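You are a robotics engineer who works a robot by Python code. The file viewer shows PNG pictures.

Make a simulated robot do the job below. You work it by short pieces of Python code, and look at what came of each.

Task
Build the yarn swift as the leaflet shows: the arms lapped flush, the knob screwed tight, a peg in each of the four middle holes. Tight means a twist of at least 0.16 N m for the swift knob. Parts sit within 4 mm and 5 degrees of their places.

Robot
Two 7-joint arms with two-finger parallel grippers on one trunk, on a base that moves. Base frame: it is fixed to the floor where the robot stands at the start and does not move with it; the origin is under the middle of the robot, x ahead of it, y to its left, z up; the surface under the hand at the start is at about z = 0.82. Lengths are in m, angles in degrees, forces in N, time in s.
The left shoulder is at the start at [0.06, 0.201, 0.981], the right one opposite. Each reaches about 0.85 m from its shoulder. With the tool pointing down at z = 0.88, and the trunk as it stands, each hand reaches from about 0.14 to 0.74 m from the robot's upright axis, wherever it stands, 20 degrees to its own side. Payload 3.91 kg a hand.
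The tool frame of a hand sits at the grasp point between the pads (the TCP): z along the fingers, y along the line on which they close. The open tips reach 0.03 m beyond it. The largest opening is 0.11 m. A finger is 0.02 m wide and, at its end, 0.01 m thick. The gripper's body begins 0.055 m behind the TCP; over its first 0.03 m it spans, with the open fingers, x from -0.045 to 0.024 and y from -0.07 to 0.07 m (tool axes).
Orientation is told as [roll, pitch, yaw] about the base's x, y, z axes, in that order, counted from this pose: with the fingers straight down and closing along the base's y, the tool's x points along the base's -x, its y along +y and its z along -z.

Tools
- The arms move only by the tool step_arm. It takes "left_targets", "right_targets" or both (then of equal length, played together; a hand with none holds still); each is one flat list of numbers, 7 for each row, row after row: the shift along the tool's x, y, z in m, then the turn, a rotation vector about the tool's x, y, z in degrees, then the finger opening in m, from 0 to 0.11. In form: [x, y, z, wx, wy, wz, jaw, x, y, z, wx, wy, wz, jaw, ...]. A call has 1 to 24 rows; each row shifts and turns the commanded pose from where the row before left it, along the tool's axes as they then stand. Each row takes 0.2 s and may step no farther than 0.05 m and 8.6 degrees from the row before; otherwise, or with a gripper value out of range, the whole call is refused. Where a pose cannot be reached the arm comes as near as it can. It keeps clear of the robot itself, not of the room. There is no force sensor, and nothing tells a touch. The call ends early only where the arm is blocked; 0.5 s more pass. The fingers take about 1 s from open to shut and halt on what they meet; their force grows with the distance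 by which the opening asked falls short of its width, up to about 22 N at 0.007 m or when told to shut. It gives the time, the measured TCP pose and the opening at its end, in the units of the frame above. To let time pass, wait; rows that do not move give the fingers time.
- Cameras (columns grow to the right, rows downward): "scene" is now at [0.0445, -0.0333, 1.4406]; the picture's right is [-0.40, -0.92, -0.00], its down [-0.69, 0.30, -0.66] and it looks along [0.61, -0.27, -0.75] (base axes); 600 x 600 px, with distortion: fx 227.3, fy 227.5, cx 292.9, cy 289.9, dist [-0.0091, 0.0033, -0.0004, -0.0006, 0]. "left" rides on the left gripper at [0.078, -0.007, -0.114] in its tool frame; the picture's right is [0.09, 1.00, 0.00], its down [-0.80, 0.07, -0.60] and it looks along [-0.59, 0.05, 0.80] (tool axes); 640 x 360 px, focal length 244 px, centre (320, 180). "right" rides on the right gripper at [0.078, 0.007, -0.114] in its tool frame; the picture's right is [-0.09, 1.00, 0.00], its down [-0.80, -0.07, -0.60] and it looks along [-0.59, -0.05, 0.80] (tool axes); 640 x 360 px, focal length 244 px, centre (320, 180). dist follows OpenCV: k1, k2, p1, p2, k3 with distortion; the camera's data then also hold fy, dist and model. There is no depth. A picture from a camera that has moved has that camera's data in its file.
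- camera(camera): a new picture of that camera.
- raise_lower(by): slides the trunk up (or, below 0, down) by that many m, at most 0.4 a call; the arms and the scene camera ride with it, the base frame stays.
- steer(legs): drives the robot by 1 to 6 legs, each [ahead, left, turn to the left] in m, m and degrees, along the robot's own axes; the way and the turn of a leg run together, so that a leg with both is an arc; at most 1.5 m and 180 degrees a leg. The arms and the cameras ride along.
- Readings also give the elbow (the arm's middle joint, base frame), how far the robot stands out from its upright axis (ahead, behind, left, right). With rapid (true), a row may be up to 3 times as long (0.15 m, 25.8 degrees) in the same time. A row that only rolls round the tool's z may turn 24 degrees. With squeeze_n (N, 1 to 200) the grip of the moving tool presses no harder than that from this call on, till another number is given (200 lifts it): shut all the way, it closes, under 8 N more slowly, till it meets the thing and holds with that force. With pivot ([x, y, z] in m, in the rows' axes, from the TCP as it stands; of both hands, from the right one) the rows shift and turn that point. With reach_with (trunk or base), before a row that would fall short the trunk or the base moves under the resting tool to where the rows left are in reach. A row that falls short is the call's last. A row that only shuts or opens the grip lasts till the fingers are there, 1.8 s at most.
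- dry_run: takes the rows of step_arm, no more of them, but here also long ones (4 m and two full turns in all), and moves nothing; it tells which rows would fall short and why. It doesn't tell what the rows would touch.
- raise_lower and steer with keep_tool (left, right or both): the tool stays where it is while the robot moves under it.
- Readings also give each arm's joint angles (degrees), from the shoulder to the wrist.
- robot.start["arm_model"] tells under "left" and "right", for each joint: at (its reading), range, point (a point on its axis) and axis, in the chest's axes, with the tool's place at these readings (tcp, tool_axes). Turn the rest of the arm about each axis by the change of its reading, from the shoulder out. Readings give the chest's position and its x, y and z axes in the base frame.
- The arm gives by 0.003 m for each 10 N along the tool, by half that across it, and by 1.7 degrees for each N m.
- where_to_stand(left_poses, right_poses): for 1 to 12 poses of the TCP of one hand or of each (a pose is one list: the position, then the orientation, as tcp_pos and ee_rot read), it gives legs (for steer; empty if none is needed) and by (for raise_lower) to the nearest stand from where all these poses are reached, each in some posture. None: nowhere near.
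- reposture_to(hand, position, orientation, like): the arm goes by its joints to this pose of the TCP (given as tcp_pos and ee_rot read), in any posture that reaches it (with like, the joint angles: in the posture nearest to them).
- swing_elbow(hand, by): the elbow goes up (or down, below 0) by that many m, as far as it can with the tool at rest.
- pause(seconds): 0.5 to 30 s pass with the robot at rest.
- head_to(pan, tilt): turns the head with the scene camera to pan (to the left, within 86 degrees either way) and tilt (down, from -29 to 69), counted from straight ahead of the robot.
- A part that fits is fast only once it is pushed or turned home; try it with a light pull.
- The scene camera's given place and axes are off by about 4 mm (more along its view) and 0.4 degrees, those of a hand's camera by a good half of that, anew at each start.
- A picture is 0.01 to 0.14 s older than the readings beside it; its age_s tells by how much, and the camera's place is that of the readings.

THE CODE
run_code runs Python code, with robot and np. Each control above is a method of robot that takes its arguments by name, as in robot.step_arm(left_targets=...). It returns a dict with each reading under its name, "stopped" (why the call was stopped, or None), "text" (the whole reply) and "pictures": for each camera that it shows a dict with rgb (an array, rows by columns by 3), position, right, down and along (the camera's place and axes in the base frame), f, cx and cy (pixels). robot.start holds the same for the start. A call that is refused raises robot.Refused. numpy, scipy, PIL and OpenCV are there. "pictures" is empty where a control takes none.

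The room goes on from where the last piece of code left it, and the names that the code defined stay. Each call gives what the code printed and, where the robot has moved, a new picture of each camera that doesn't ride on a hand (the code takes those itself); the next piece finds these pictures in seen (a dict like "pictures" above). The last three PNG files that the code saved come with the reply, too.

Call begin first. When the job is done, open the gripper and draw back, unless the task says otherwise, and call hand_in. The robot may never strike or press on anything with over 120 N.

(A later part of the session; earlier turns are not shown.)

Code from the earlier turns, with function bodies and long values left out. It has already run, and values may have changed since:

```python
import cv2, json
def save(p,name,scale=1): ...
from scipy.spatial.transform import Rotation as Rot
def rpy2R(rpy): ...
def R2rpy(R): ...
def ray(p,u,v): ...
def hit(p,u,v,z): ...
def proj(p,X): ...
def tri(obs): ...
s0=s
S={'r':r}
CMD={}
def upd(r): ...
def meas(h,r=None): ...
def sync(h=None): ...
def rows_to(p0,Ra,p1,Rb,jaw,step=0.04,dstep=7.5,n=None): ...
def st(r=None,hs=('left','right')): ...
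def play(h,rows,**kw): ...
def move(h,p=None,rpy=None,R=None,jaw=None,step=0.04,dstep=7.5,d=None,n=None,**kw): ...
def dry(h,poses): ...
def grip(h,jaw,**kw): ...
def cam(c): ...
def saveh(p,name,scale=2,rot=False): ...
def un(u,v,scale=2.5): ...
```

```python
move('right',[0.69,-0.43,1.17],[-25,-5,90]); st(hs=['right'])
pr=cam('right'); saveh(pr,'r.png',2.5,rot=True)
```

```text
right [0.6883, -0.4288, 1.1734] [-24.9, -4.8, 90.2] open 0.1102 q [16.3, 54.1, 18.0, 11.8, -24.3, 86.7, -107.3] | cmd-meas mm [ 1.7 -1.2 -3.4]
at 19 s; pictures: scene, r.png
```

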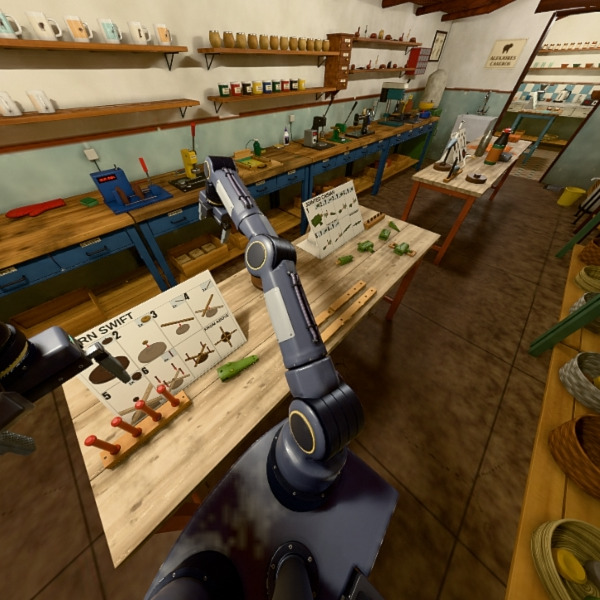

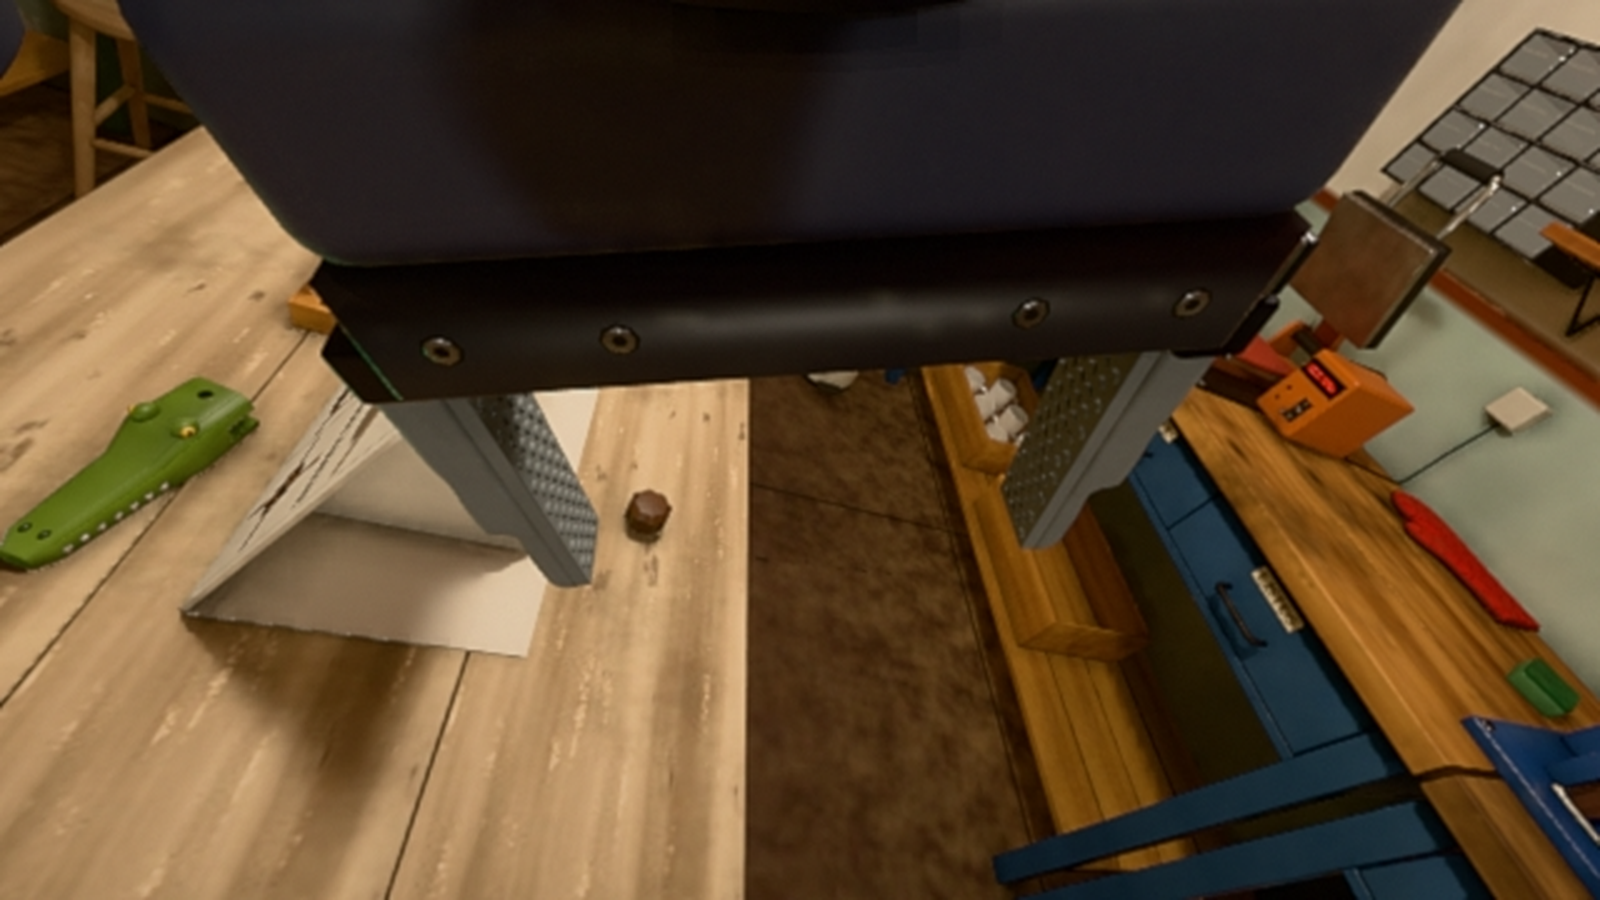

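```python
pk1=pr
print('knob',hit(pr,*un(648,510),0.845))
for uv in [(183,612),(527,657),(597,392),(748,380),(745,890)]: print(hit(pr,*un(*uv),0.82))
dry('right',[([0.69,-0.39,1.19],[-25,-28,90])])
```

```text
knob [ 0.7268 -0.2025  0.845 ]
[ 0.4613 -0.307   0.82  ]
[ 0.6534 -0.3237  0.82  ]
[ 0.6759 -0.0492  0.82  ]
[0.843  0.0251 0.82  ]
[ 0.805  -0.4678  0.82  ]
right hand would fall short: row 1 (row 1: joint 4 at its end (1 is at the shoulder); short by 0.028 m and 15.0 degrees; no clear posture reaches the last pose from here; it does with the base 0.1 m ahead and 0.0 to the left; it does with the tool turned by [0.0, -27.0, -14.0] degrees about the base axes; with reach_with the robot looks for a place from which the rows are in reach)
at 19 s; pictures: scene
```

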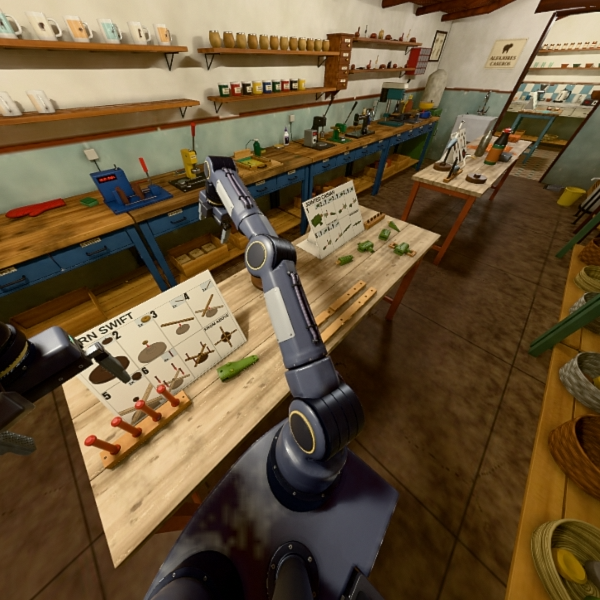

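```python
Rc=CMD['right'][1]
Rn=Rot.from_euler('x',20,degrees=True).as_matrix()@Rc
print(R2rpy(Rn))
rr=dry('right',[([0.68,-0.34,1.19],Rn)])
if 'every row' in rr['text']:
    move('right',[0.68,-0.34,1.19],R=Rn); st(hs=['right'])
    pr=cam('right'); saveh(pr,'r.png',2.5,rot=True)
```

```text
[-25. -25.  90.]
every row is in reach
right [0.6775, -0.3407, 1.19] [-24.7, -24.7, 89.8] open 0.1102 q [19.3, 46.2, 26.0, 29.9, -12.4, 81.5, -94.5] | cmd-meas mm [ 2.5  0.7 -0. ]
at 20 s; pictures: scene, r.png
```

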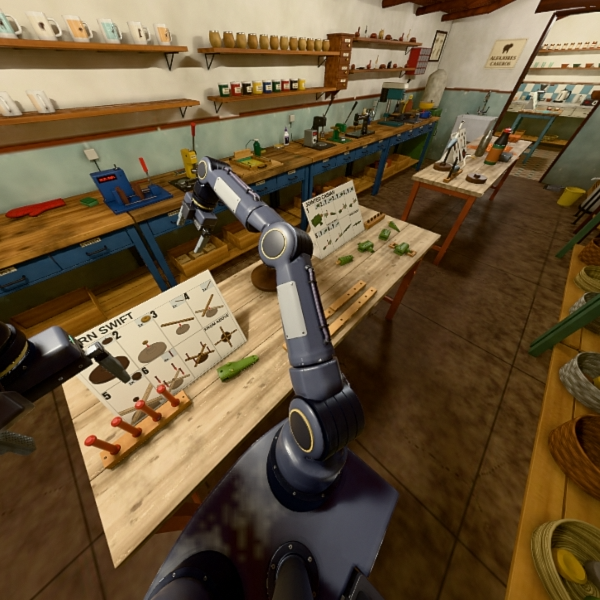

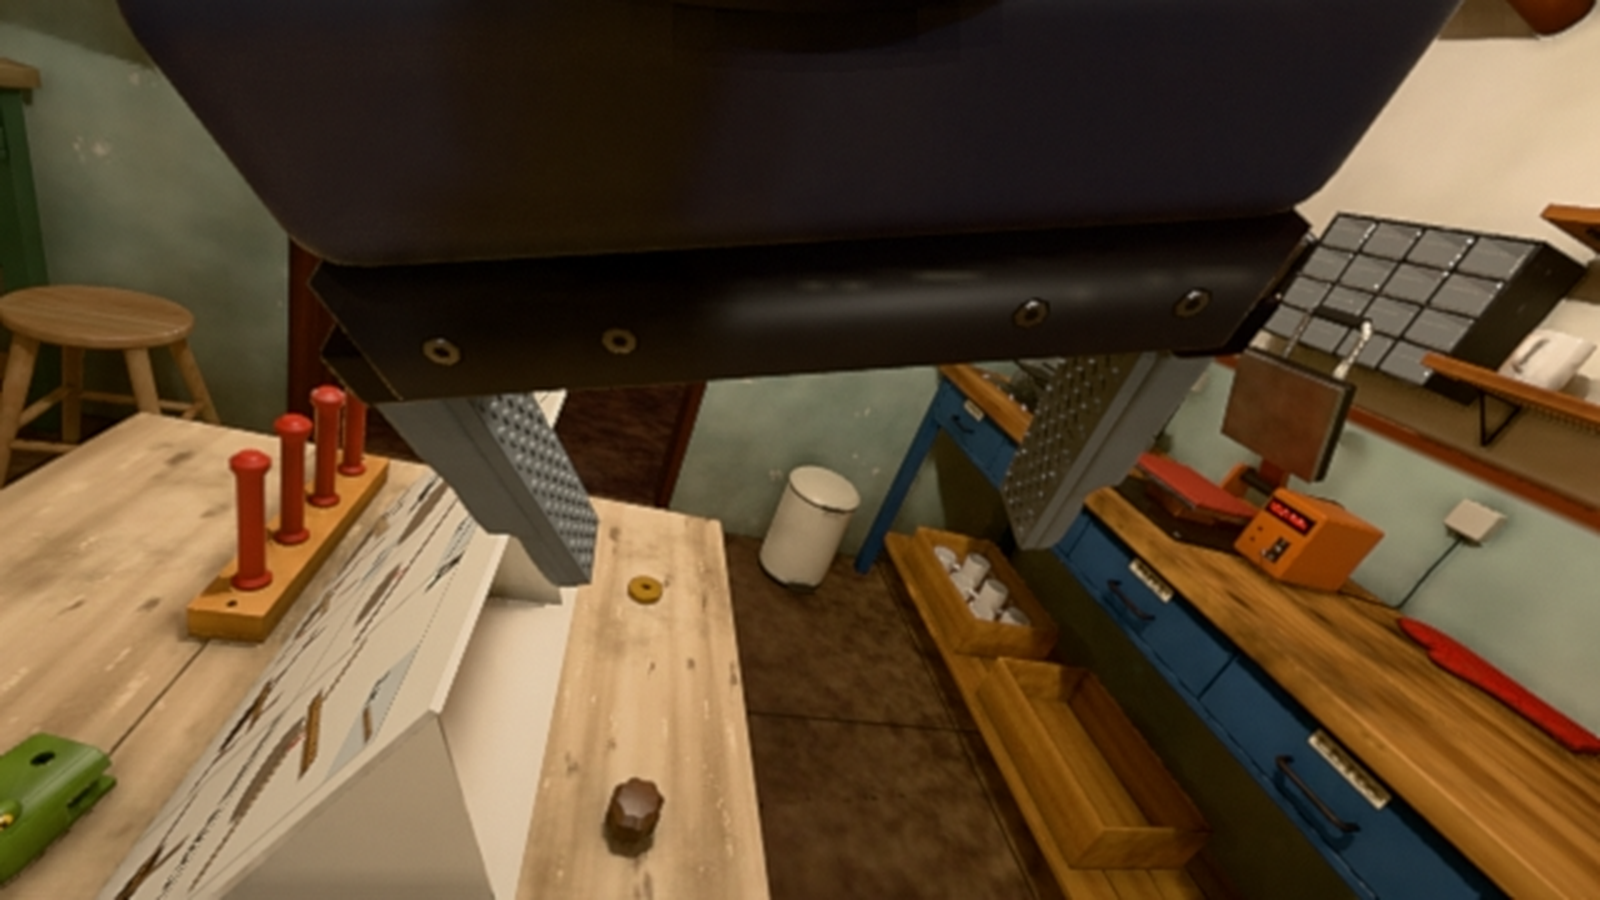

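```python
pk2=pr
print('knob',tri([(pk1,*un(649,505)),(pk2,*un(636,797))]))
print('washer',hit(pr,*un(645,587),0.825))
for n,uv in dict(farcorner=(720,521),nearcorner=(140,413),edge=(768,890),leaf_back_left=(577,588)).items(): print(n,hit(pr,*un(*uv),0.82))
for n,uv in dict(benchleg=(865,572),bin=(790,588),wall1=(760,545),wall2=(672,508),stoolleg=(215,425)).items(): print(n,hit(pr,*un(*uv),0.0))
print('bench top edge',hit(pr,*un(942,372),0.9),hit(pr,*un(1090,505),0.9),hit(pr,*un(1500,890),0.9))
print('leaf top corner',tri([(s0,305.5,212),(pk2,*un(435,712))]))
r=upd(robot.head_to(pan=60,tilt=45))
```

```text
knob (array([ 0.7334, -0.1797,  0.8226]), [array([-0.4,  0.2]), array([ 0.6, -0.4])])
washer [0.7517 0.044  0.825 ]
farcorner [0.8586 0.1922 0.82  ]
nearcorner [0.2642 0.2348 0.82  ]
edge [ 0.8224 -0.2471  0.82  ]
leaf_back_left [0.6854 0.0389 0.82  ]
benchleg [1.8668 1.2163 0.    ]
bin [1.5073 1.0749 0.    ]
wall1 [1.4465 1.3026 0.    ]
wall2 [1.127  1.4632 0.    ]
stoolleg [-0.2496  1.545   0.    ]
bench top edge [1.6116 0.9683 0.9   ] [1.5758 0.3008 0.9   ] [ 1.5098 -0.3508  0.9   ]
leaf top corner (array([ 0.6093, -0.3209,  1.0829]), [array([-0.6, -0.5]), array([ 3. , -2.8])])
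at 23 s; pictures: scene
```

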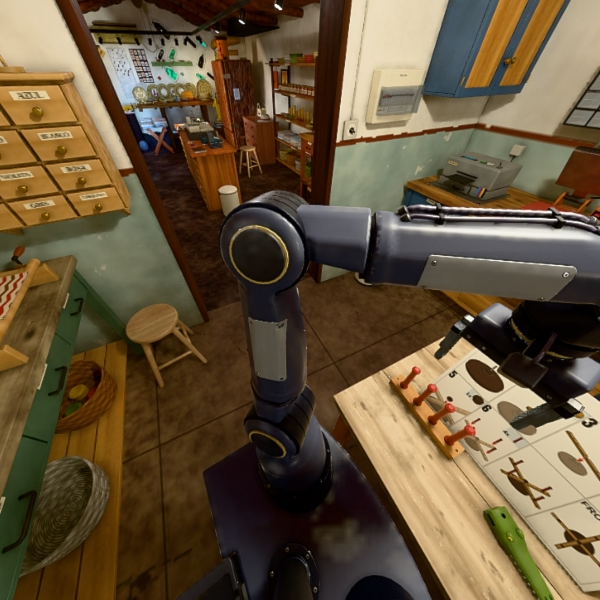

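```python
sc=seen['scene']
for n,uv,z in [('stoolfoot',(161,386),0),('stoolfoot2',(205,361),0),('shelf',(111,590),0.2),('shelf2',(127,342),0.2),('benchtop',(76,256),0.9),('benchtop2',(2,495),0.9),('doorjamb',(207,321),0),('doorjamb2',(318,282),0),('bin',(360,284),0),('tablecorner',(334,397),0.82),('tablefar',(445,337),0.82),('platecorner',(204,471),0.3),('platecorner',(204,471),0.8)]:
    print(n,hit(sc,*uv,z))
move('right',[0.55,-0.45,1.22],[0,0,30])
move('right',[0.33,-0.25,1.22],[0,0,0])
move('left',[0.33,0.22,1.22],[0,0,0]); st()
print(S['r']['text'])
r=upd(robot.head_to(pan=40,tilt=60))
```

```text
stoolfoot [-0.4536  1.0738  0.    ]
stoolfoot2 [-0.1425  1.1079  0.    ]
shelf [-0.6592  0.2409  0.2   ]
shelf2 [-0.554   1.3887  0.2   ]
benchtop [-0.4533  1.3819  0.9   ]
benchtop2 [-0.5173  0.4172  0.9   ]
doorjamb [-0.0294  1.4699  0.    ]
doorjamb2 [1.0716 1.3956 0.    ]
bin [1.4179 1.16   0.    ]
tablecorner [0.2591 0.2367 0.82  ]
tablefar [0.7634 0.1989 0.82  ]
platecorner [-0.255   0.3884  0.3   ]
platecorner [-0.1485  0.2625  0.8   ]
left [0.3317, 0.2213, 1.2224] [0.1, 0.1, 0.0] open 0.1101 q [-37.8, -4.4, -17.3, 98.6, -20.1, 92.9, 20.8] | cmd-meas mm [-1.7 -1.3 -2.4]
right [0.3286, -0.247, 1.2199] [-0.1, 0.1, -0.1] open 0.1102 q [3.0, -6.4, 15.4, 99.1, -17.9, 91.4, 12.6] | cmd-meas mm [ 1.4 -3.   0.1]
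time: 29.0
left_tcp_pos: [0.3317, 0.2213, 1.2224]
left_ee_rot: [0.1, 0.1, 0.0]
left_opening: 0.1101
left_joint angles: [-37.8, -4.4, -17.3, 98.6, -20.1, 92.9, 20.8]
left_elbow: [0.0376, 0.3321, 1.4141]
right_tcp_pos: [0.3286, -0.247, 1.2199]
right_ee_rot: [-0.1, 0.1, -0.1]
right_opening: 0.1102
right_joint angles: [3.0, -6.4, 15.4, 99.1, -17.9, 91.4, 12.6]
right_elbow: [0.0233, -0.3174, 1.4181]
left joints allow a turn about the tool's z of: [190.0, -150.0]
trunk travel left (down, up): [-0.545, 0.045]
robot x, y, heading: [0.0023, 0.0006, -0.1]
stands out: [0.38, 0.287, 0.405, 0.382]
chest position: [0.0009, -0.0011, 1.1018]
chest axes: [[1.0, 0.0, -0.0009], [0.0, 1.0, 0.0], [0.0009, 0.0, 1.0]]
head pan, tilt: [59.9, 45.0]
at 30 s; pictures: scene
```

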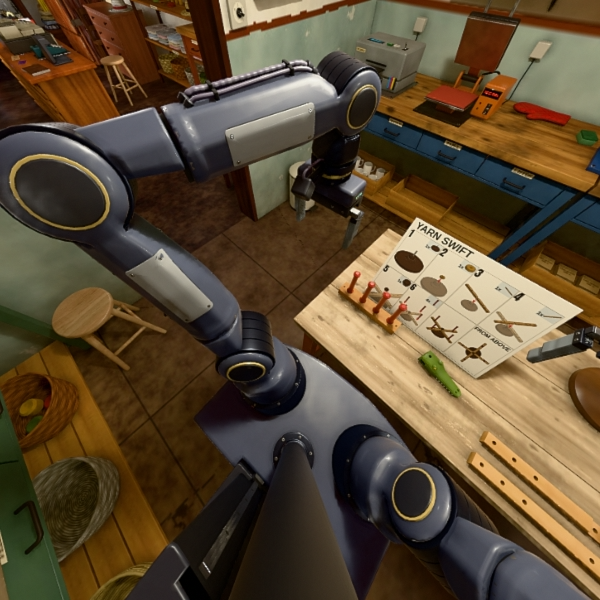

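```python
r=upd(robot.steer(legs=[[0,0.62,0]])); print(r['stopped'],r['robot x, y, heading'])
if not r['stopped']:
    r=upd(robot.steer(legs=[[0.76,0.10,0],[0,0,-94]])); print(r['stopped'],r['robot x, y, heading'])
sync()
r=upd(robot.head_to(pan=0,tilt=50)); st()
```

```text
stopped in leg 1: the robot was blocked (the scanner: something stands in the base's way); the commanded pose is now the measured one [0.0039, 0.091, -0.2]
left [0.3309, 0.3091, 1.2212] [0.1, 0.1, -0.1] open 0.1101 q [-37.8, -4.5, -17.3, 98.8, -20.1, 92.8, 20.8] | cmd-meas mm [0. 0. 0.]
right [0.3287, -0.1599, 1.22] [-0.1, 0.1, -0.2] open 0.1102 q [3.0, -6.4, 15.4, 99.1, -17.9, 91.4, 12.6] | cmd-meas mm [0. 0. 0.]
at 36 s; pictures: scene
```

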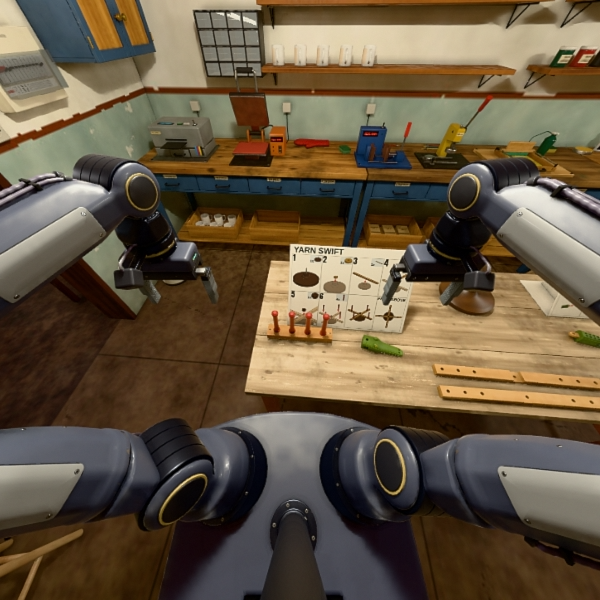

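```python
sc=seen['scene']
print(hit(sc,80,531,0),hit(sc,272,402,0.72),hit(sc,246,391,0.82))
r=upd(robot.steer(legs=[[-0.11,0,0],[0,0.53,0]])); print(r['stopped'],r['robot x, y, heading'],r['stands out'])
sync()
```

```text
[-0.1349  1.0981  0.    ] [0.2546 0.1588 0.72  ] [0.2617 0.2327 0.82  ]
None [-0.1129, 0.6307, -0.5] [0.38, 0.287, 0.408, 0.379]
at 40 s; pictures: scene
```

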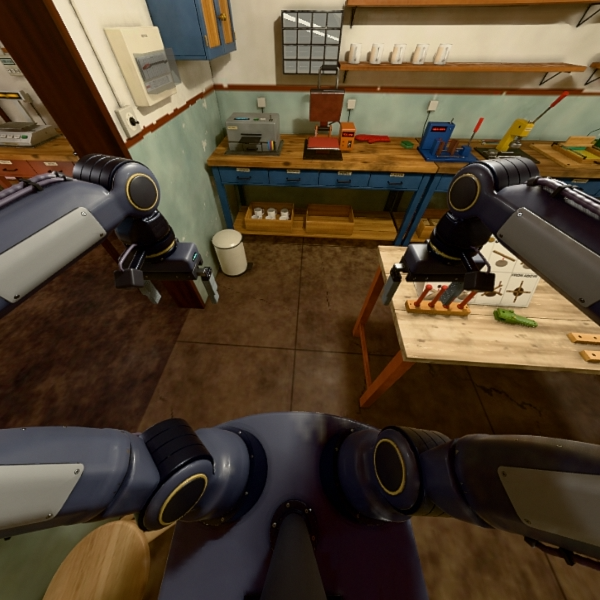

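```python
sc=seen['scene']
print(hit(sc,363,404,0),hit(sc,356,335,0))
r=upd(robot.steer(legs=[[0.45,0.06,0],[0.42,0.05,0],[0,0,-93.5]])); print(r['stopped'],r['robot x, y, heading'],r['stands out'])
sync()
```

```text
[0.3057 0.1846 0.    ] [0.7942 0.1391 0.    ]
None [0.7617, 0.7354, -93.4] [0.38, 0.287, 0.405, 0.382]
at 49 s; pictures: scene
```

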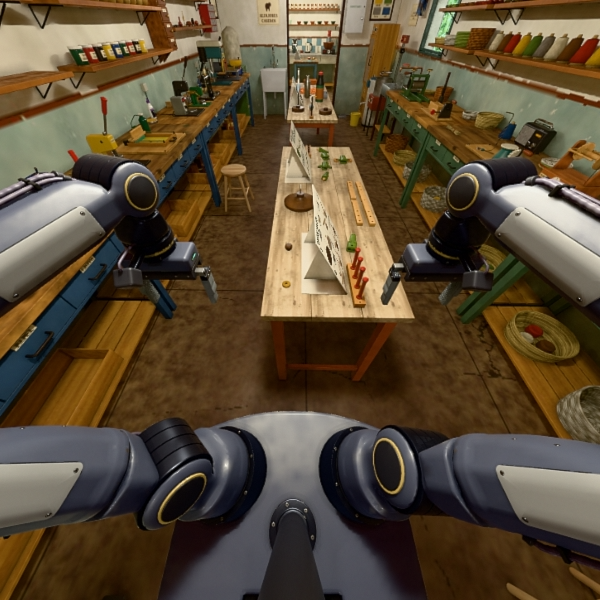

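```python
r=upd(robot.steer(legs=[[0.22,0.06,0]])); print(r['stopped'],r['robot x, y, heading'],r['stands out'])
sync(); st()
sc=cam('scene'); save(np.ascontiguousarray(sc['rgb'][180:420,180:460]),'s.png',4)
```

```text
None [0.8041, 0.5182, -93.7] [0.38, 0.287, 0.405, 0.382]
left [1.0074, 0.1742, 1.2212] [0.1, 0.1, -93.3] open 0.1101 q [-37.7, -4.4, -17.3, 98.8, -20.1, 92.8, 20.8] | cmd-meas mm [0. 0. 0.]
right [0.5389, 0.2028, 1.2193] [-0.1, 0.1, -93.3] open 0.1102 q [3.0, -6.3, 15.4, 99.1, -17.9, 91.4, 12.6] | cmd-meas mm [0. 0. 0.]
at 51 s; pictures: scene, s.png
```

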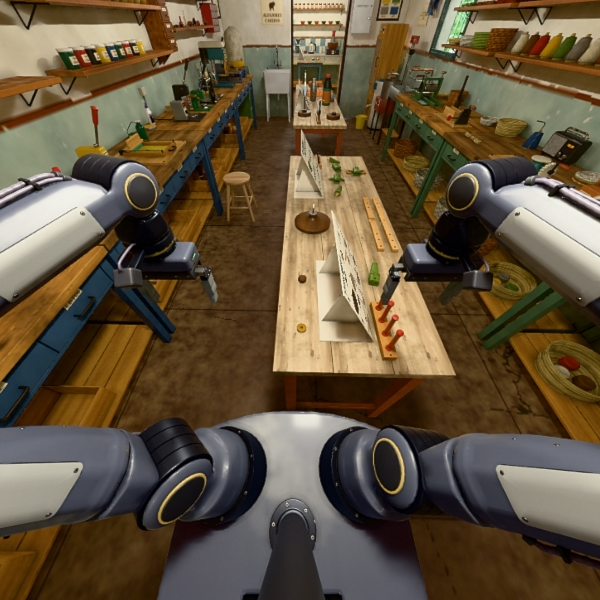

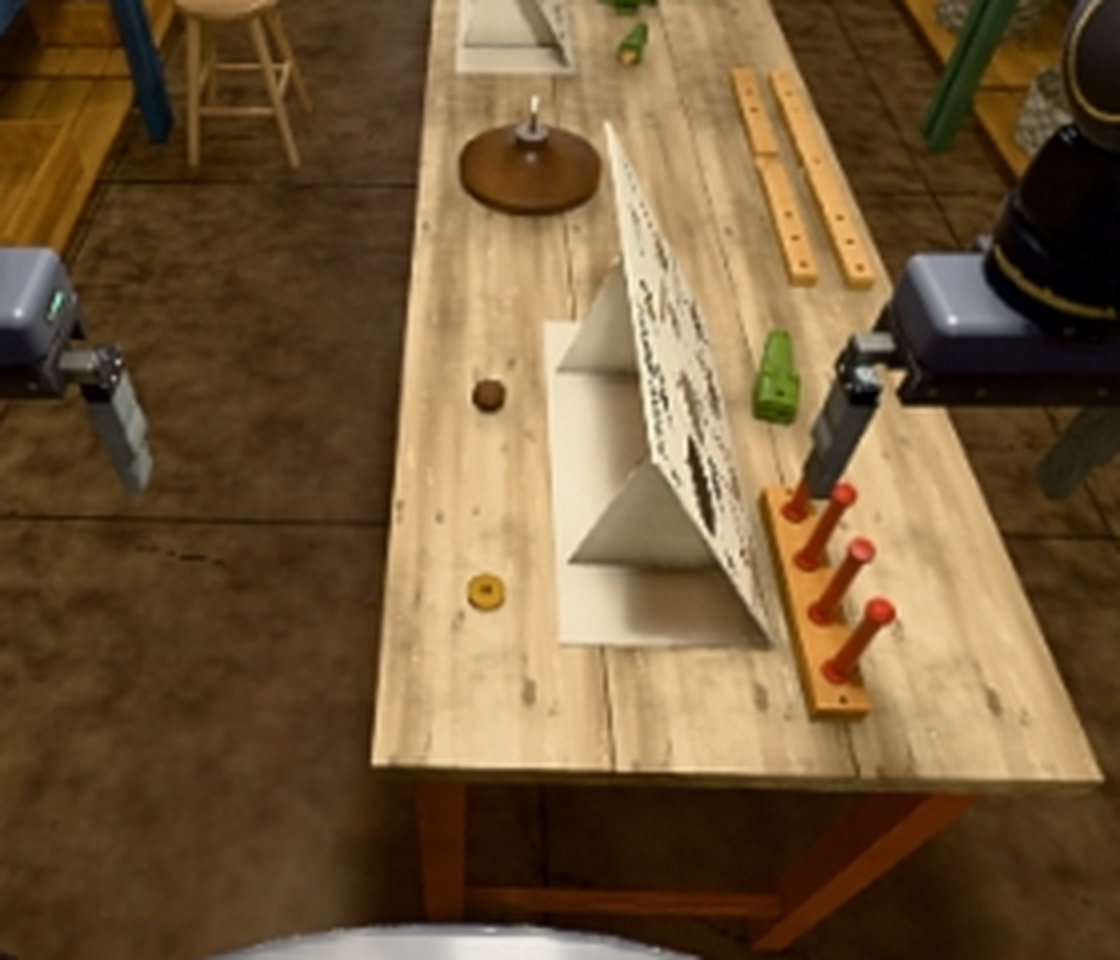

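```python
def z4(u,v): return (180+(u+0.5)/4-0.5,180+(v+0.5)/4-0.5)
for n,uv,z in [('corner far',(372,765),0.82),('corner near',(1101,778),0.82),('washer',(486,591),0.826),('knob',(488,393),0.845),('top near',(652,458),1.08),('top far',(607,120),1.08),('foot',(560,643),0.82),('base',(530,163),0.84)]:
    print(n,hit(sc,*z4(*uv),z))
dry('right',[([0.78,0.12,1.20],[0,0,-150]),([0.76,0.06,1.0],[0,0,-170]),([0.752,0.044,0.852],[0,0,-170])])
dry('right',[([0.78,0.12,1.20],[0,0,-94]),([0.76,0.06,1.0],[0,0,-94]),([0.752,0.044,0.852],[0,0,-94])])
dry('left',[([0.80,-0.05,1.15],[0,0,-94]),([0.733,-0.18,0.87],[0,0,-140])])
```

```text
corner far [0.8528 0.1896 0.82  ]
corner near [0.2607 0.2345 0.82  ]
washer [0.7473 0.0355 0.826 ]
knob [ 0.7273 -0.1962  0.845 ]
top near [0.6456 0.0884 1.08  ]
top far [ 0.606  -0.3354  1.08  ]
foot [0.6848 0.0889 0.82  ]
base [ 0.6333 -0.633   0.84  ]
every row is in reach
every row is in reach
left hand would fall short: row 2 (row 2: joint 4 at its end (1 is at the shoulder); short by 0.065 m and 10.0 degrees; no clear posture reaches the last pose from here; it does with the base 0.1 m ahead and 0.0 to the left; it does with the tool turned by [-30.0, 3.0, 0.0] degrees about the base axes; with reach_with the robot looks for a place from which the rows are in reach)
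at 51 s; pictures: scene
```

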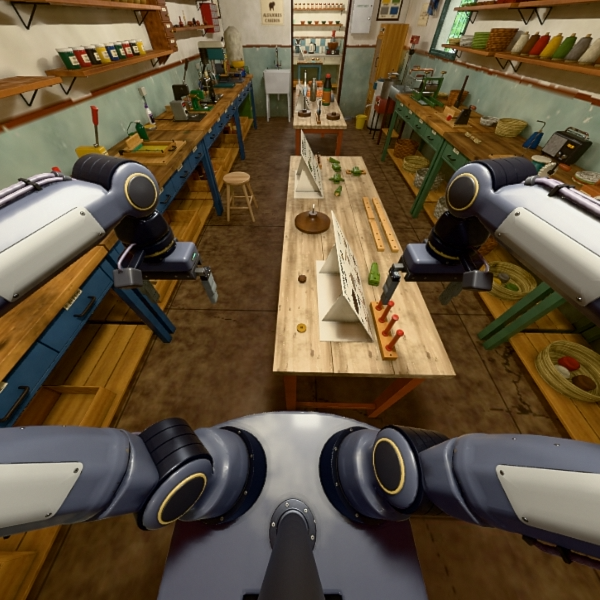

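```python
def snap(h,settle=True):
    if settle: upd(robot.pause(seconds=0.5))
    r=robot.camera(camera=h); p=dict(r['pictures'][h]); 
    rr=r if (h+'_tcp_pos') in r else S['r']
    p['tcp'],p['R']=meas(h,rr); p['hand']=h; p['open']=rr[h+'_opening']
    return p
move('right',[0.80,0.16,1.22],[0,0,-110])
move('right',[0.80,0.10,1.02],[0,0,-130]); st(hs=['right'])
VR=[snap('right')]
saveh(VR[-1],'r.png',2,rot=True)
print(S['r']['right_elbow'])
p=VR[-1]
print(p['R'].T@(p['position']-p['tcp']), p['R'].T@np.c_[p['right'],p['down'],p['along']])
print(pk1.keys(), robot.camera(camera='right').keys())
```

```text
right [0.7975, 0.0994, 1.0222] [-0.2, 0.0, -129.7] open 0.1102 q [-21.2, 40.3, 19.1, 95.7, -31.9, 62.9, 93.1] | cmd-meas mm [ 2.5  0.6 -2.2]
[0.5757, 0.2648, 1.3719]
[ 0.0766  0.0069 -0.1135] [[-0.0866 -0.8013 -0.592 ]
 [ 0.9962 -0.0709 -0.0498]
 [-0.0021 -0.5941  0.8044]]
dict_keys(['position', 'right', 'down', 'along', 'f', 'cx', 'cy', 'age_s', 'rgb']) dict_keys(['stopped', 'text', 'taken', 'pictures'])
at 56 s; pictures: scene, r.png
```

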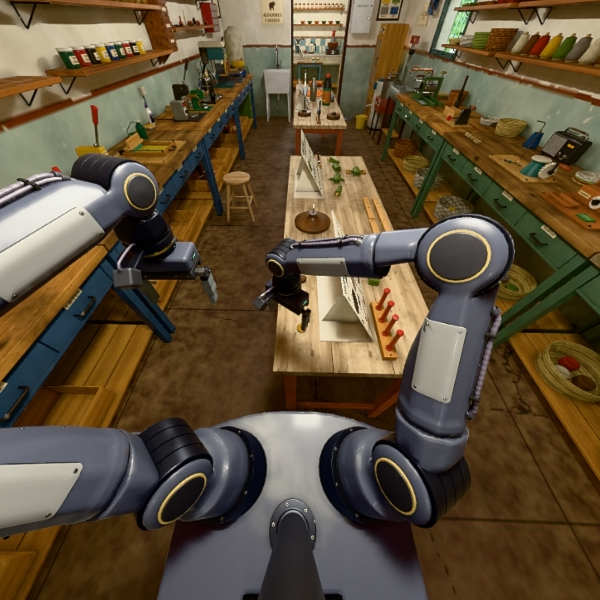

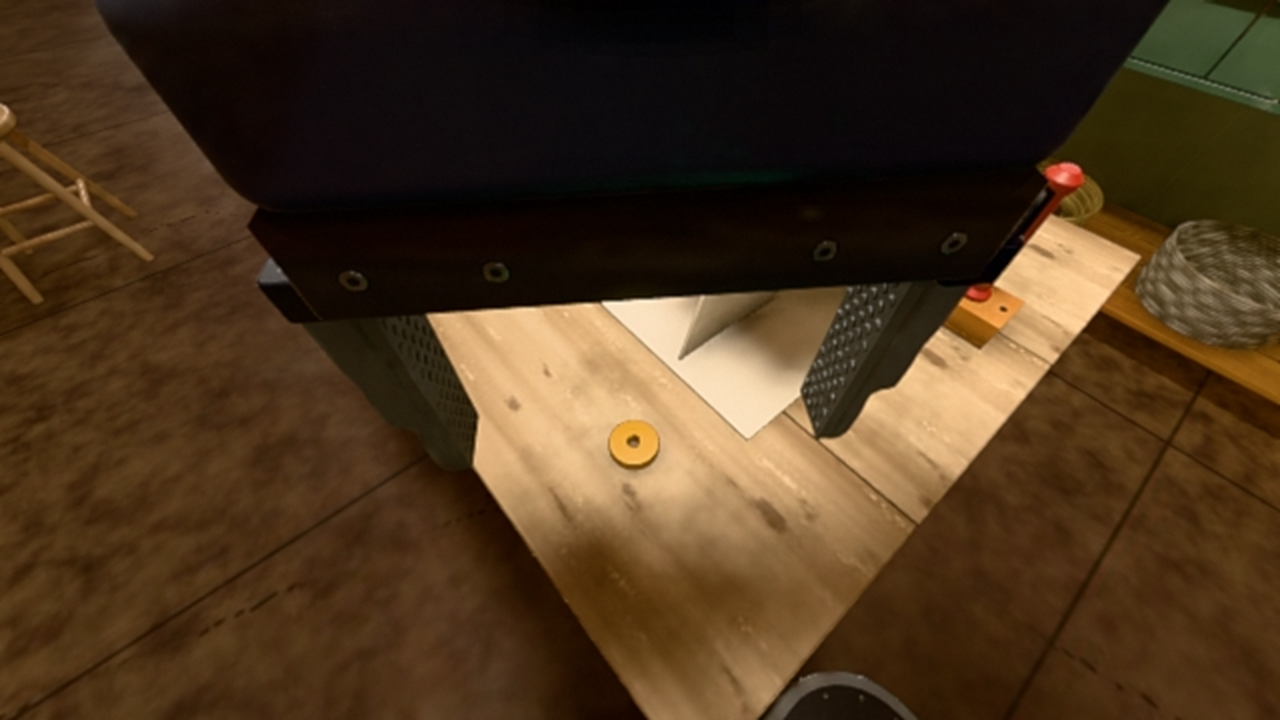

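```python
W0=np.array([0.750,0.040,0.82])
def viewpose(target,yaw,h,off=0.03,roll=0,pitch=0):
    R=rpy2R([roll,pitch,yaw])
    return np.array(target)-R@np.array([-off,0,h]),R
for p,o in [([0.79,0.06,0.95],[0,0,-150]),([0.78,0.02,0.92],[0,0,-185]),([0.80,0.05,0.98],[0,12,-180]),([0.785,0.07,0.92],[0,0,-110]),([0.79,0.08,0.96],[0,0,-80]),([0.79,0.03,0.93],[8,-10,-100]),([0.765,0.05,0.89],[0,0,-130])]:
    move('right',p,o); VR.append(snap('right')); q=VR[-1]
    print(S['r']['right_elbow'], q['R'].T@(q['position']-q['tcp']), (CMD['right'][0]-q['tcp'])*1000)
def mont(ps,name,cols=2,rot=True):
    ims=[(p['rgb'][::-1,::-1] if rot else p['rgb']) if isinstance(p,dict) else p for p in ps]
    while len(ims)%cols: ims.append(np.zeros_like(ims[0]))
    save(np.vstack([np.hstack(ims[i:i+cols]) for i in range(0,len(ims),cols)]),name)
mont(VR,'m.png')
```

```text
[0.5961, 0.2297, 1.3372] [ 0.0762  0.007  -0.1147] [ 1.1  0.3 -1.7]
[0.6244, 0.2091, 1.3211] [ 0.0773  0.0064 -0.1138] [ 1.1  1.1 -1.6]
[0.5757, 0.2413, 1.3509] [ 0.0779  0.0075 -0.1147] [ 1.4 -0.1  1.4]
[0.5757, 0.2029, 1.3158] [ 0.0771  0.008  -0.115 ] [ 0.4  0.  -0.4]
[0.5579, 0.219, 1.3283] [ 0.077   0.0084 -0.1152] [ 1.4  0.8 -1.2]
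[0.5616, 0.2146, 1.3197] [ 0.0756  0.0066 -0.115 ] [ 1.2 -0.3 -2.1]
[0.5788, 0.1989, 1.3045] [ 0.0757  0.0063 -0.1151] [-0.7  0.2 -0.6]
at 69 s; pictures: scene, m.png
```

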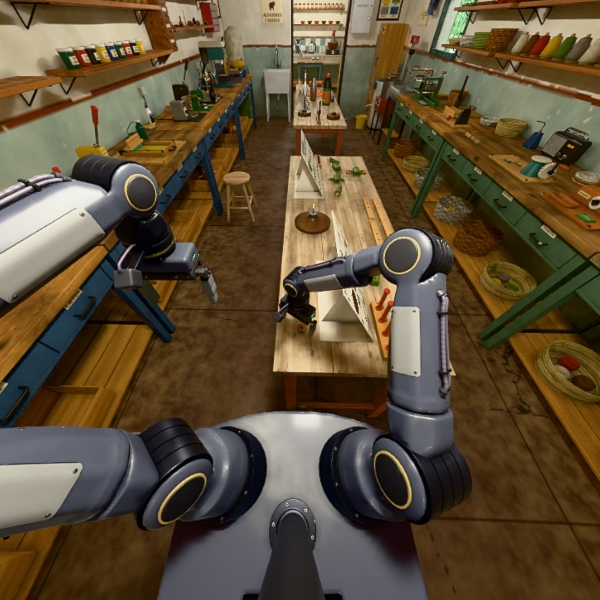

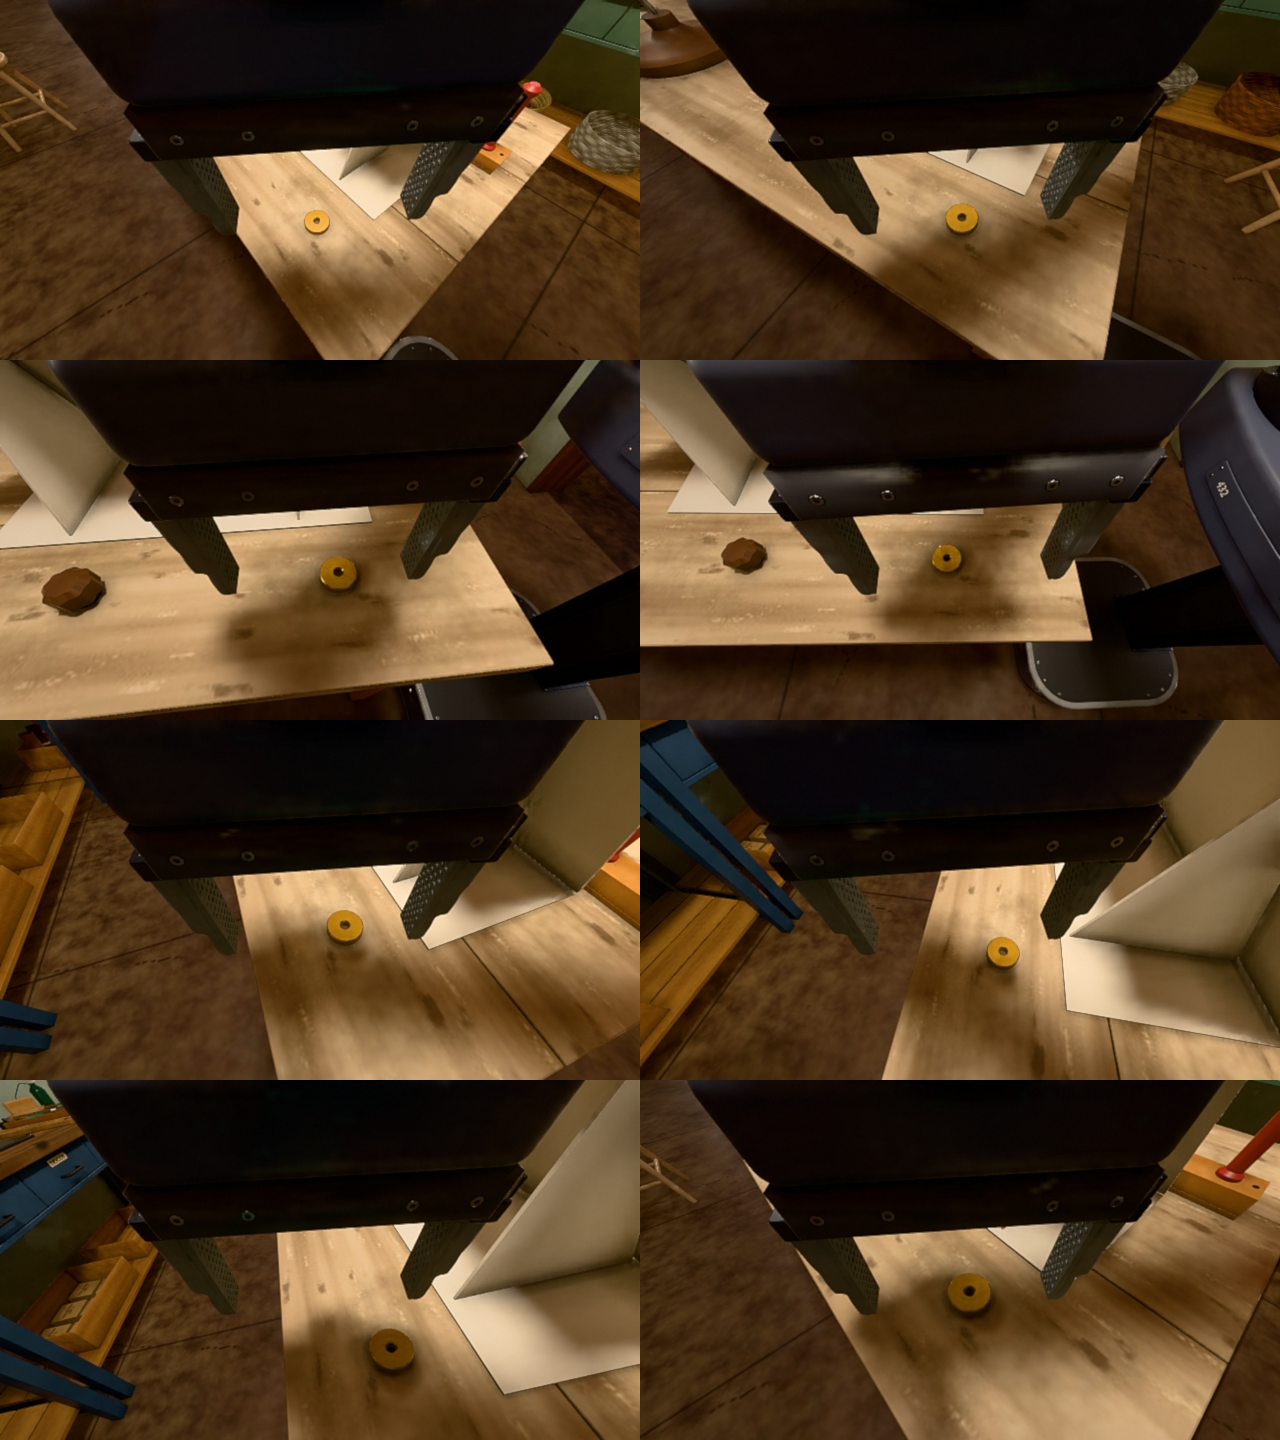

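```python
from scipy.optimize import least_squares
from scipy import ndimage as ndi
def gmask(h):
    m=np.zeros((360,640),np.uint8)
    # in rotated picture coords
    if h=='right': poly=[(40,0),(120,115),(122,140),(140,168),(215,240),(245,240),(245,200),(222,163),(415,150),(395,195),(400,225),(425,225),(455,200),(505,145),(535,85),(590,0)]
    else: poly=[(45,0),(112,92),(128,125),(150,150),(215,225),(245,225),(246,190),(225,152),(420,164),(397,205),(400,240),(425,240),(500,172),(525,150),(540,120),(605,0)]
    cv2.fillPoly(m,[np.array(poly,np.int32)],1)
    m=cv2.dilate(m,np.ones((7,7),np.uint8))
    return m[::-1,::-1]
def rect(p,x0,y0,nx,ny,res,z):
    X,Y=np.meshgrid(x0+res*np.arange(nx),y0+res*np.arange(ny))
    P=np.c_[X.ravel(),Y.ravel(),np.full(X.size,z)]
    uv=proj(p,P).reshape(ny,nx,2).astype(np.float32)
    front=(((P-p['position'])@p['along'])>0.02).reshape(ny,nx)
    im=cv2.remap(p['rgb'],uv[...,0],uv[...,1],cv2.INTER_CUBIC)
    ok=np.ones(p['rgb'].shape[:2],np.uint8) if 'hand' not in p else (1-gmask(p['hand'])).astype(np.uint8)
    m=cv2.remap(np.ascontiguousarray(ok),uv[...,0],uv[...,1],cv2.INTER_NEAREST)&front
    return im,m
def tracks(V,x0,y0,nx,ny,res,z,region,half=22,srch=14,thr=0.8,maxd=0.45):
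    G=[];M=[]
    for p in V:
        im,m=rect(p,x0,y0,nx,ny,res,z)
        g=np.log(im.astype(np.float32).mean(2)+10); g=cv2.GaussianBlur(g,(0,0),1.5)-cv2.GaussianBlur(g,(0,0),7)
        X,Y=np.meshgrid(x0+res*np.arange(nx),y0+res*np.arange(ny))
        dd=np.sqrt((X-p['position'][0])**2+(Y-p['position'][1])**2+(z-p['position'][2])**2)
        G.append(g); M.append(cv2.erode((m&region(X,Y)&(dd<maxd)).astype(np.uint8),np.ones((2*half+5,2*half+5),np.uint8),borderValue=0))
    T=[]; used=np.zeros((ny,nx),np.uint8)
    for i in np.argsort([p['position'][2] for p in V]):
        mk=(M[i]&(1-used)).astype(np.uint8); b=half+srch+1; mk[:b]=0;mk[-b:]=0;mk[:,:b]=0;mk[:,-b:]=0
        c=cv2.goodFeaturesToTrack(G[i],60,0.01,24,mask=mk,blockSize=15)
        if c is None: continue
        for a,bb in c[:,0].astype(int):
            t=G[i][bb-half:bb+half+1,a-half:a+half+1]; obs=[(i,proj(V[i],[x0+a*res,y0+bb*res,z]))]
            for j in range(len(V)):
                if j==i or not M[j][bb,a]: continue
                cc=cv2.matchTemplate(G[j][bb-half-srch:bb+half+srch+1,a-half-srch:a+half+srch+1],t,cv2.TM_CCOEFF_NORMED)
                iy,ix=np.unravel_index(cc.argmax(),cc.shape)
                if cc.max()<thr or min(ix,iy)==0 or max(ix,iy)==2*srch: continue
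                w=cc[iy-1:iy+2,ix-1:ix+2]; gx=(w[1,2]-w[1,0])/2; gy=(w[2,1]-w[0,1])/2
                H=np.array([[w[1,2]-2*w[1,1]+w[1,0],(w[2,2]-w[2,0]-w[0,2]+w[0,0])/4],[0,w[2,1]-2*w[1,1]+w[0,1]]]);H[1,0]=H[0,1]
                if np.linalg.eigvalsh(-H)[0]<0.012: continue
                d=-np.linalg.solve(H,[gx,gy])
                obs.append((j,proj(V[j],[x0+(a+ix-srch+d[0])*res,y0+(bb+iy-srch+d[1])*res,z])))
            if len(obs)>=3: T.append(obs); cv2.circle(used,(int(a),int(bb)),20,1,-1)
    return T
def camR(p): return np.c_[p['right'],p['down'],p['along']]
def corr(p,m,e=None):
    q=dict(p); C=camR(p); pos=p['position']+C@m[:3]; C=C@Rot.from_rotvec(m[3:6]).as_matrix()
    if e is not None: pos=pos+e[:3]; C=Rot.from_rotvec(e[3:6]).as_matrix()@C
    q['position']=pos; q['right'],q['down'],q['along']=C.T
    return q
def rays(p,uv):
    d=np.c_[(uv[:,0]-p['cx'])/p['f'],(uv[:,1]-p['cy'])/p['f'],np.ones(len(uv))]@camR(p).T
    return d
def BA(V,T,m0=np.zeros(6),ms=(0.0025,0.004),z0=0.82):
    vi=np.array([o[0] for t in T for o in t]); ti=np.array([k for k,t in enumerate(T) for o in t]); uv=np.array([o[1] for t in T for o in t])
    n=len(V)
    def f(x):
        m=x[:6]; z=x[6]; E=x[7:].reshape(n,6); P=np.zeros((len(uv),2)); sc=np.zeros(len(uv))
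        for i in range(n):
            k=vi==i
            if not k.any(): continue
            q=corr(V[i],m,E[i]); d=rays(q,uv[k]); t=(z-q['position'][2])/d[:,2]
            P[k]=(q['position']+d*t[:,None])[:,:2]; sc[k]=t/244
        w=1/sc**2
        mean=np.c_[np.bincount(ti,P[:,0]*w),np.bincount(ti,P[:,1]*w)]/np.bincount(ti,w)[:,None]
        res=((P-mean[ti])/sc[:,None]/0.3).ravel()
        res=np.sign(res)*np.sqrt(2*(np.sqrt(1+res**2)-1))
        return np.r_[res,(m-m0)[:3]/ms[0],(m-m0)[3:]/ms[1],(E[:,:3]/0.0006).ravel(),(E[:,3:]/0.0015).ravel()]
    s=least_squares(f,np.r_[m0,z0,np.zeros(6*n)],x_scale=0.001)
    sd=np.sqrt(np.diag(np.linalg.inv(s.jac.T@s.jac)))
    print('obs',len(uv),'rms',np.sqrt(np.mean(s.fun[:2*len(uv)]**2))*0.3,'\nmount mm',s.x[:3]*1000,'deg',np.degrees(s.x[3:6]),'z',s.x[6],'\nsd',sd[:3]*1000,np.degrees(sd[3:6]),sd[6]*1000)
    E=s.x[7:].reshape(n,6); print(np.c_[E[:,:3]*1000,np.degrees(E[:,3:])].round(2))
    return s.x[:6],s.x[6],E
def reg1(X,Y):
    return (X<0.848+0.075*(Y-0.19))&(Y<0.185-0.075*(X-0.85))&((X>0.69+0.075*(Y-0.09))|(Y>0.105))&(X>0.55)&(np.hypot(X-0.75,Y-0.04)>0.02)&(np.hypot(X-0.73,Y+0.19)>0.04)
T=tracks(VR,0.52,-0.25,720,960,0.0005,0.82,reg1,half=18)
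print(len(T)); mR,zt,E=BA(VR,T)
```

```text
145
obs 722 rms 0.11877054271213215 
mount mm [ 1.1664  0.1188 -2.4473] deg [-0.2197  0.1381  0.2523] z 0.8239114767270275 
sd [0.5407 1.276  1.4773] [0.0565 0.1221 0.1614] 2.2728543812582376
[[ 0.29  0.08  0.11  0.   -0.01 -0.06]
 [ 0.46 -0.31 -0.08 -0.06 -0.    0.03]
 [-0.35 -0.5   0.25 -0.06  0.02  0.04]
 [-0.59  0.8  -0.13  0.07  0.03 -0.01]
 [-0.12 -0.24  0.14  0.01  0.   -0.03]
 [-0.89 -0.55  0.08 -0.04  0.08 -0.01]
 [ 0.59  0.25 -0.26 -0.01 -0.08 -0.01]
 [ 0.63  0.47 -0.12  0.05 -0.04  0.07]]
at 69 s; pictures: none, as the robot has not moved
```

```python
VRc=[corr(p,mR,e) for p,e in zip(VR,E)]
ims=[]
for q in VRc:
    im,m=rect(q,0.725,0.012,250,250,0.0002,0.832); ims.append(im)
mont(ims,'m.png',cols=4,rot=False)
FV=[]
move('right',d=[0.02,0,0.03])
for j in [0.11,0.07,0.04,0.0]:
    grip('right',j); FV.append(snap('right')); print(FV[-1]['open'])
grip('right',0.06)
save(np.vstack([np.ascontiguousarray(p['rgb'][::-1,::-1][180:250,200:440]) for p in FV]),'f.png',6)
```

```text
0.1102
0.0699
0.0398
0.0002
at 75 s; pictures: scene, m.png, f.png
```

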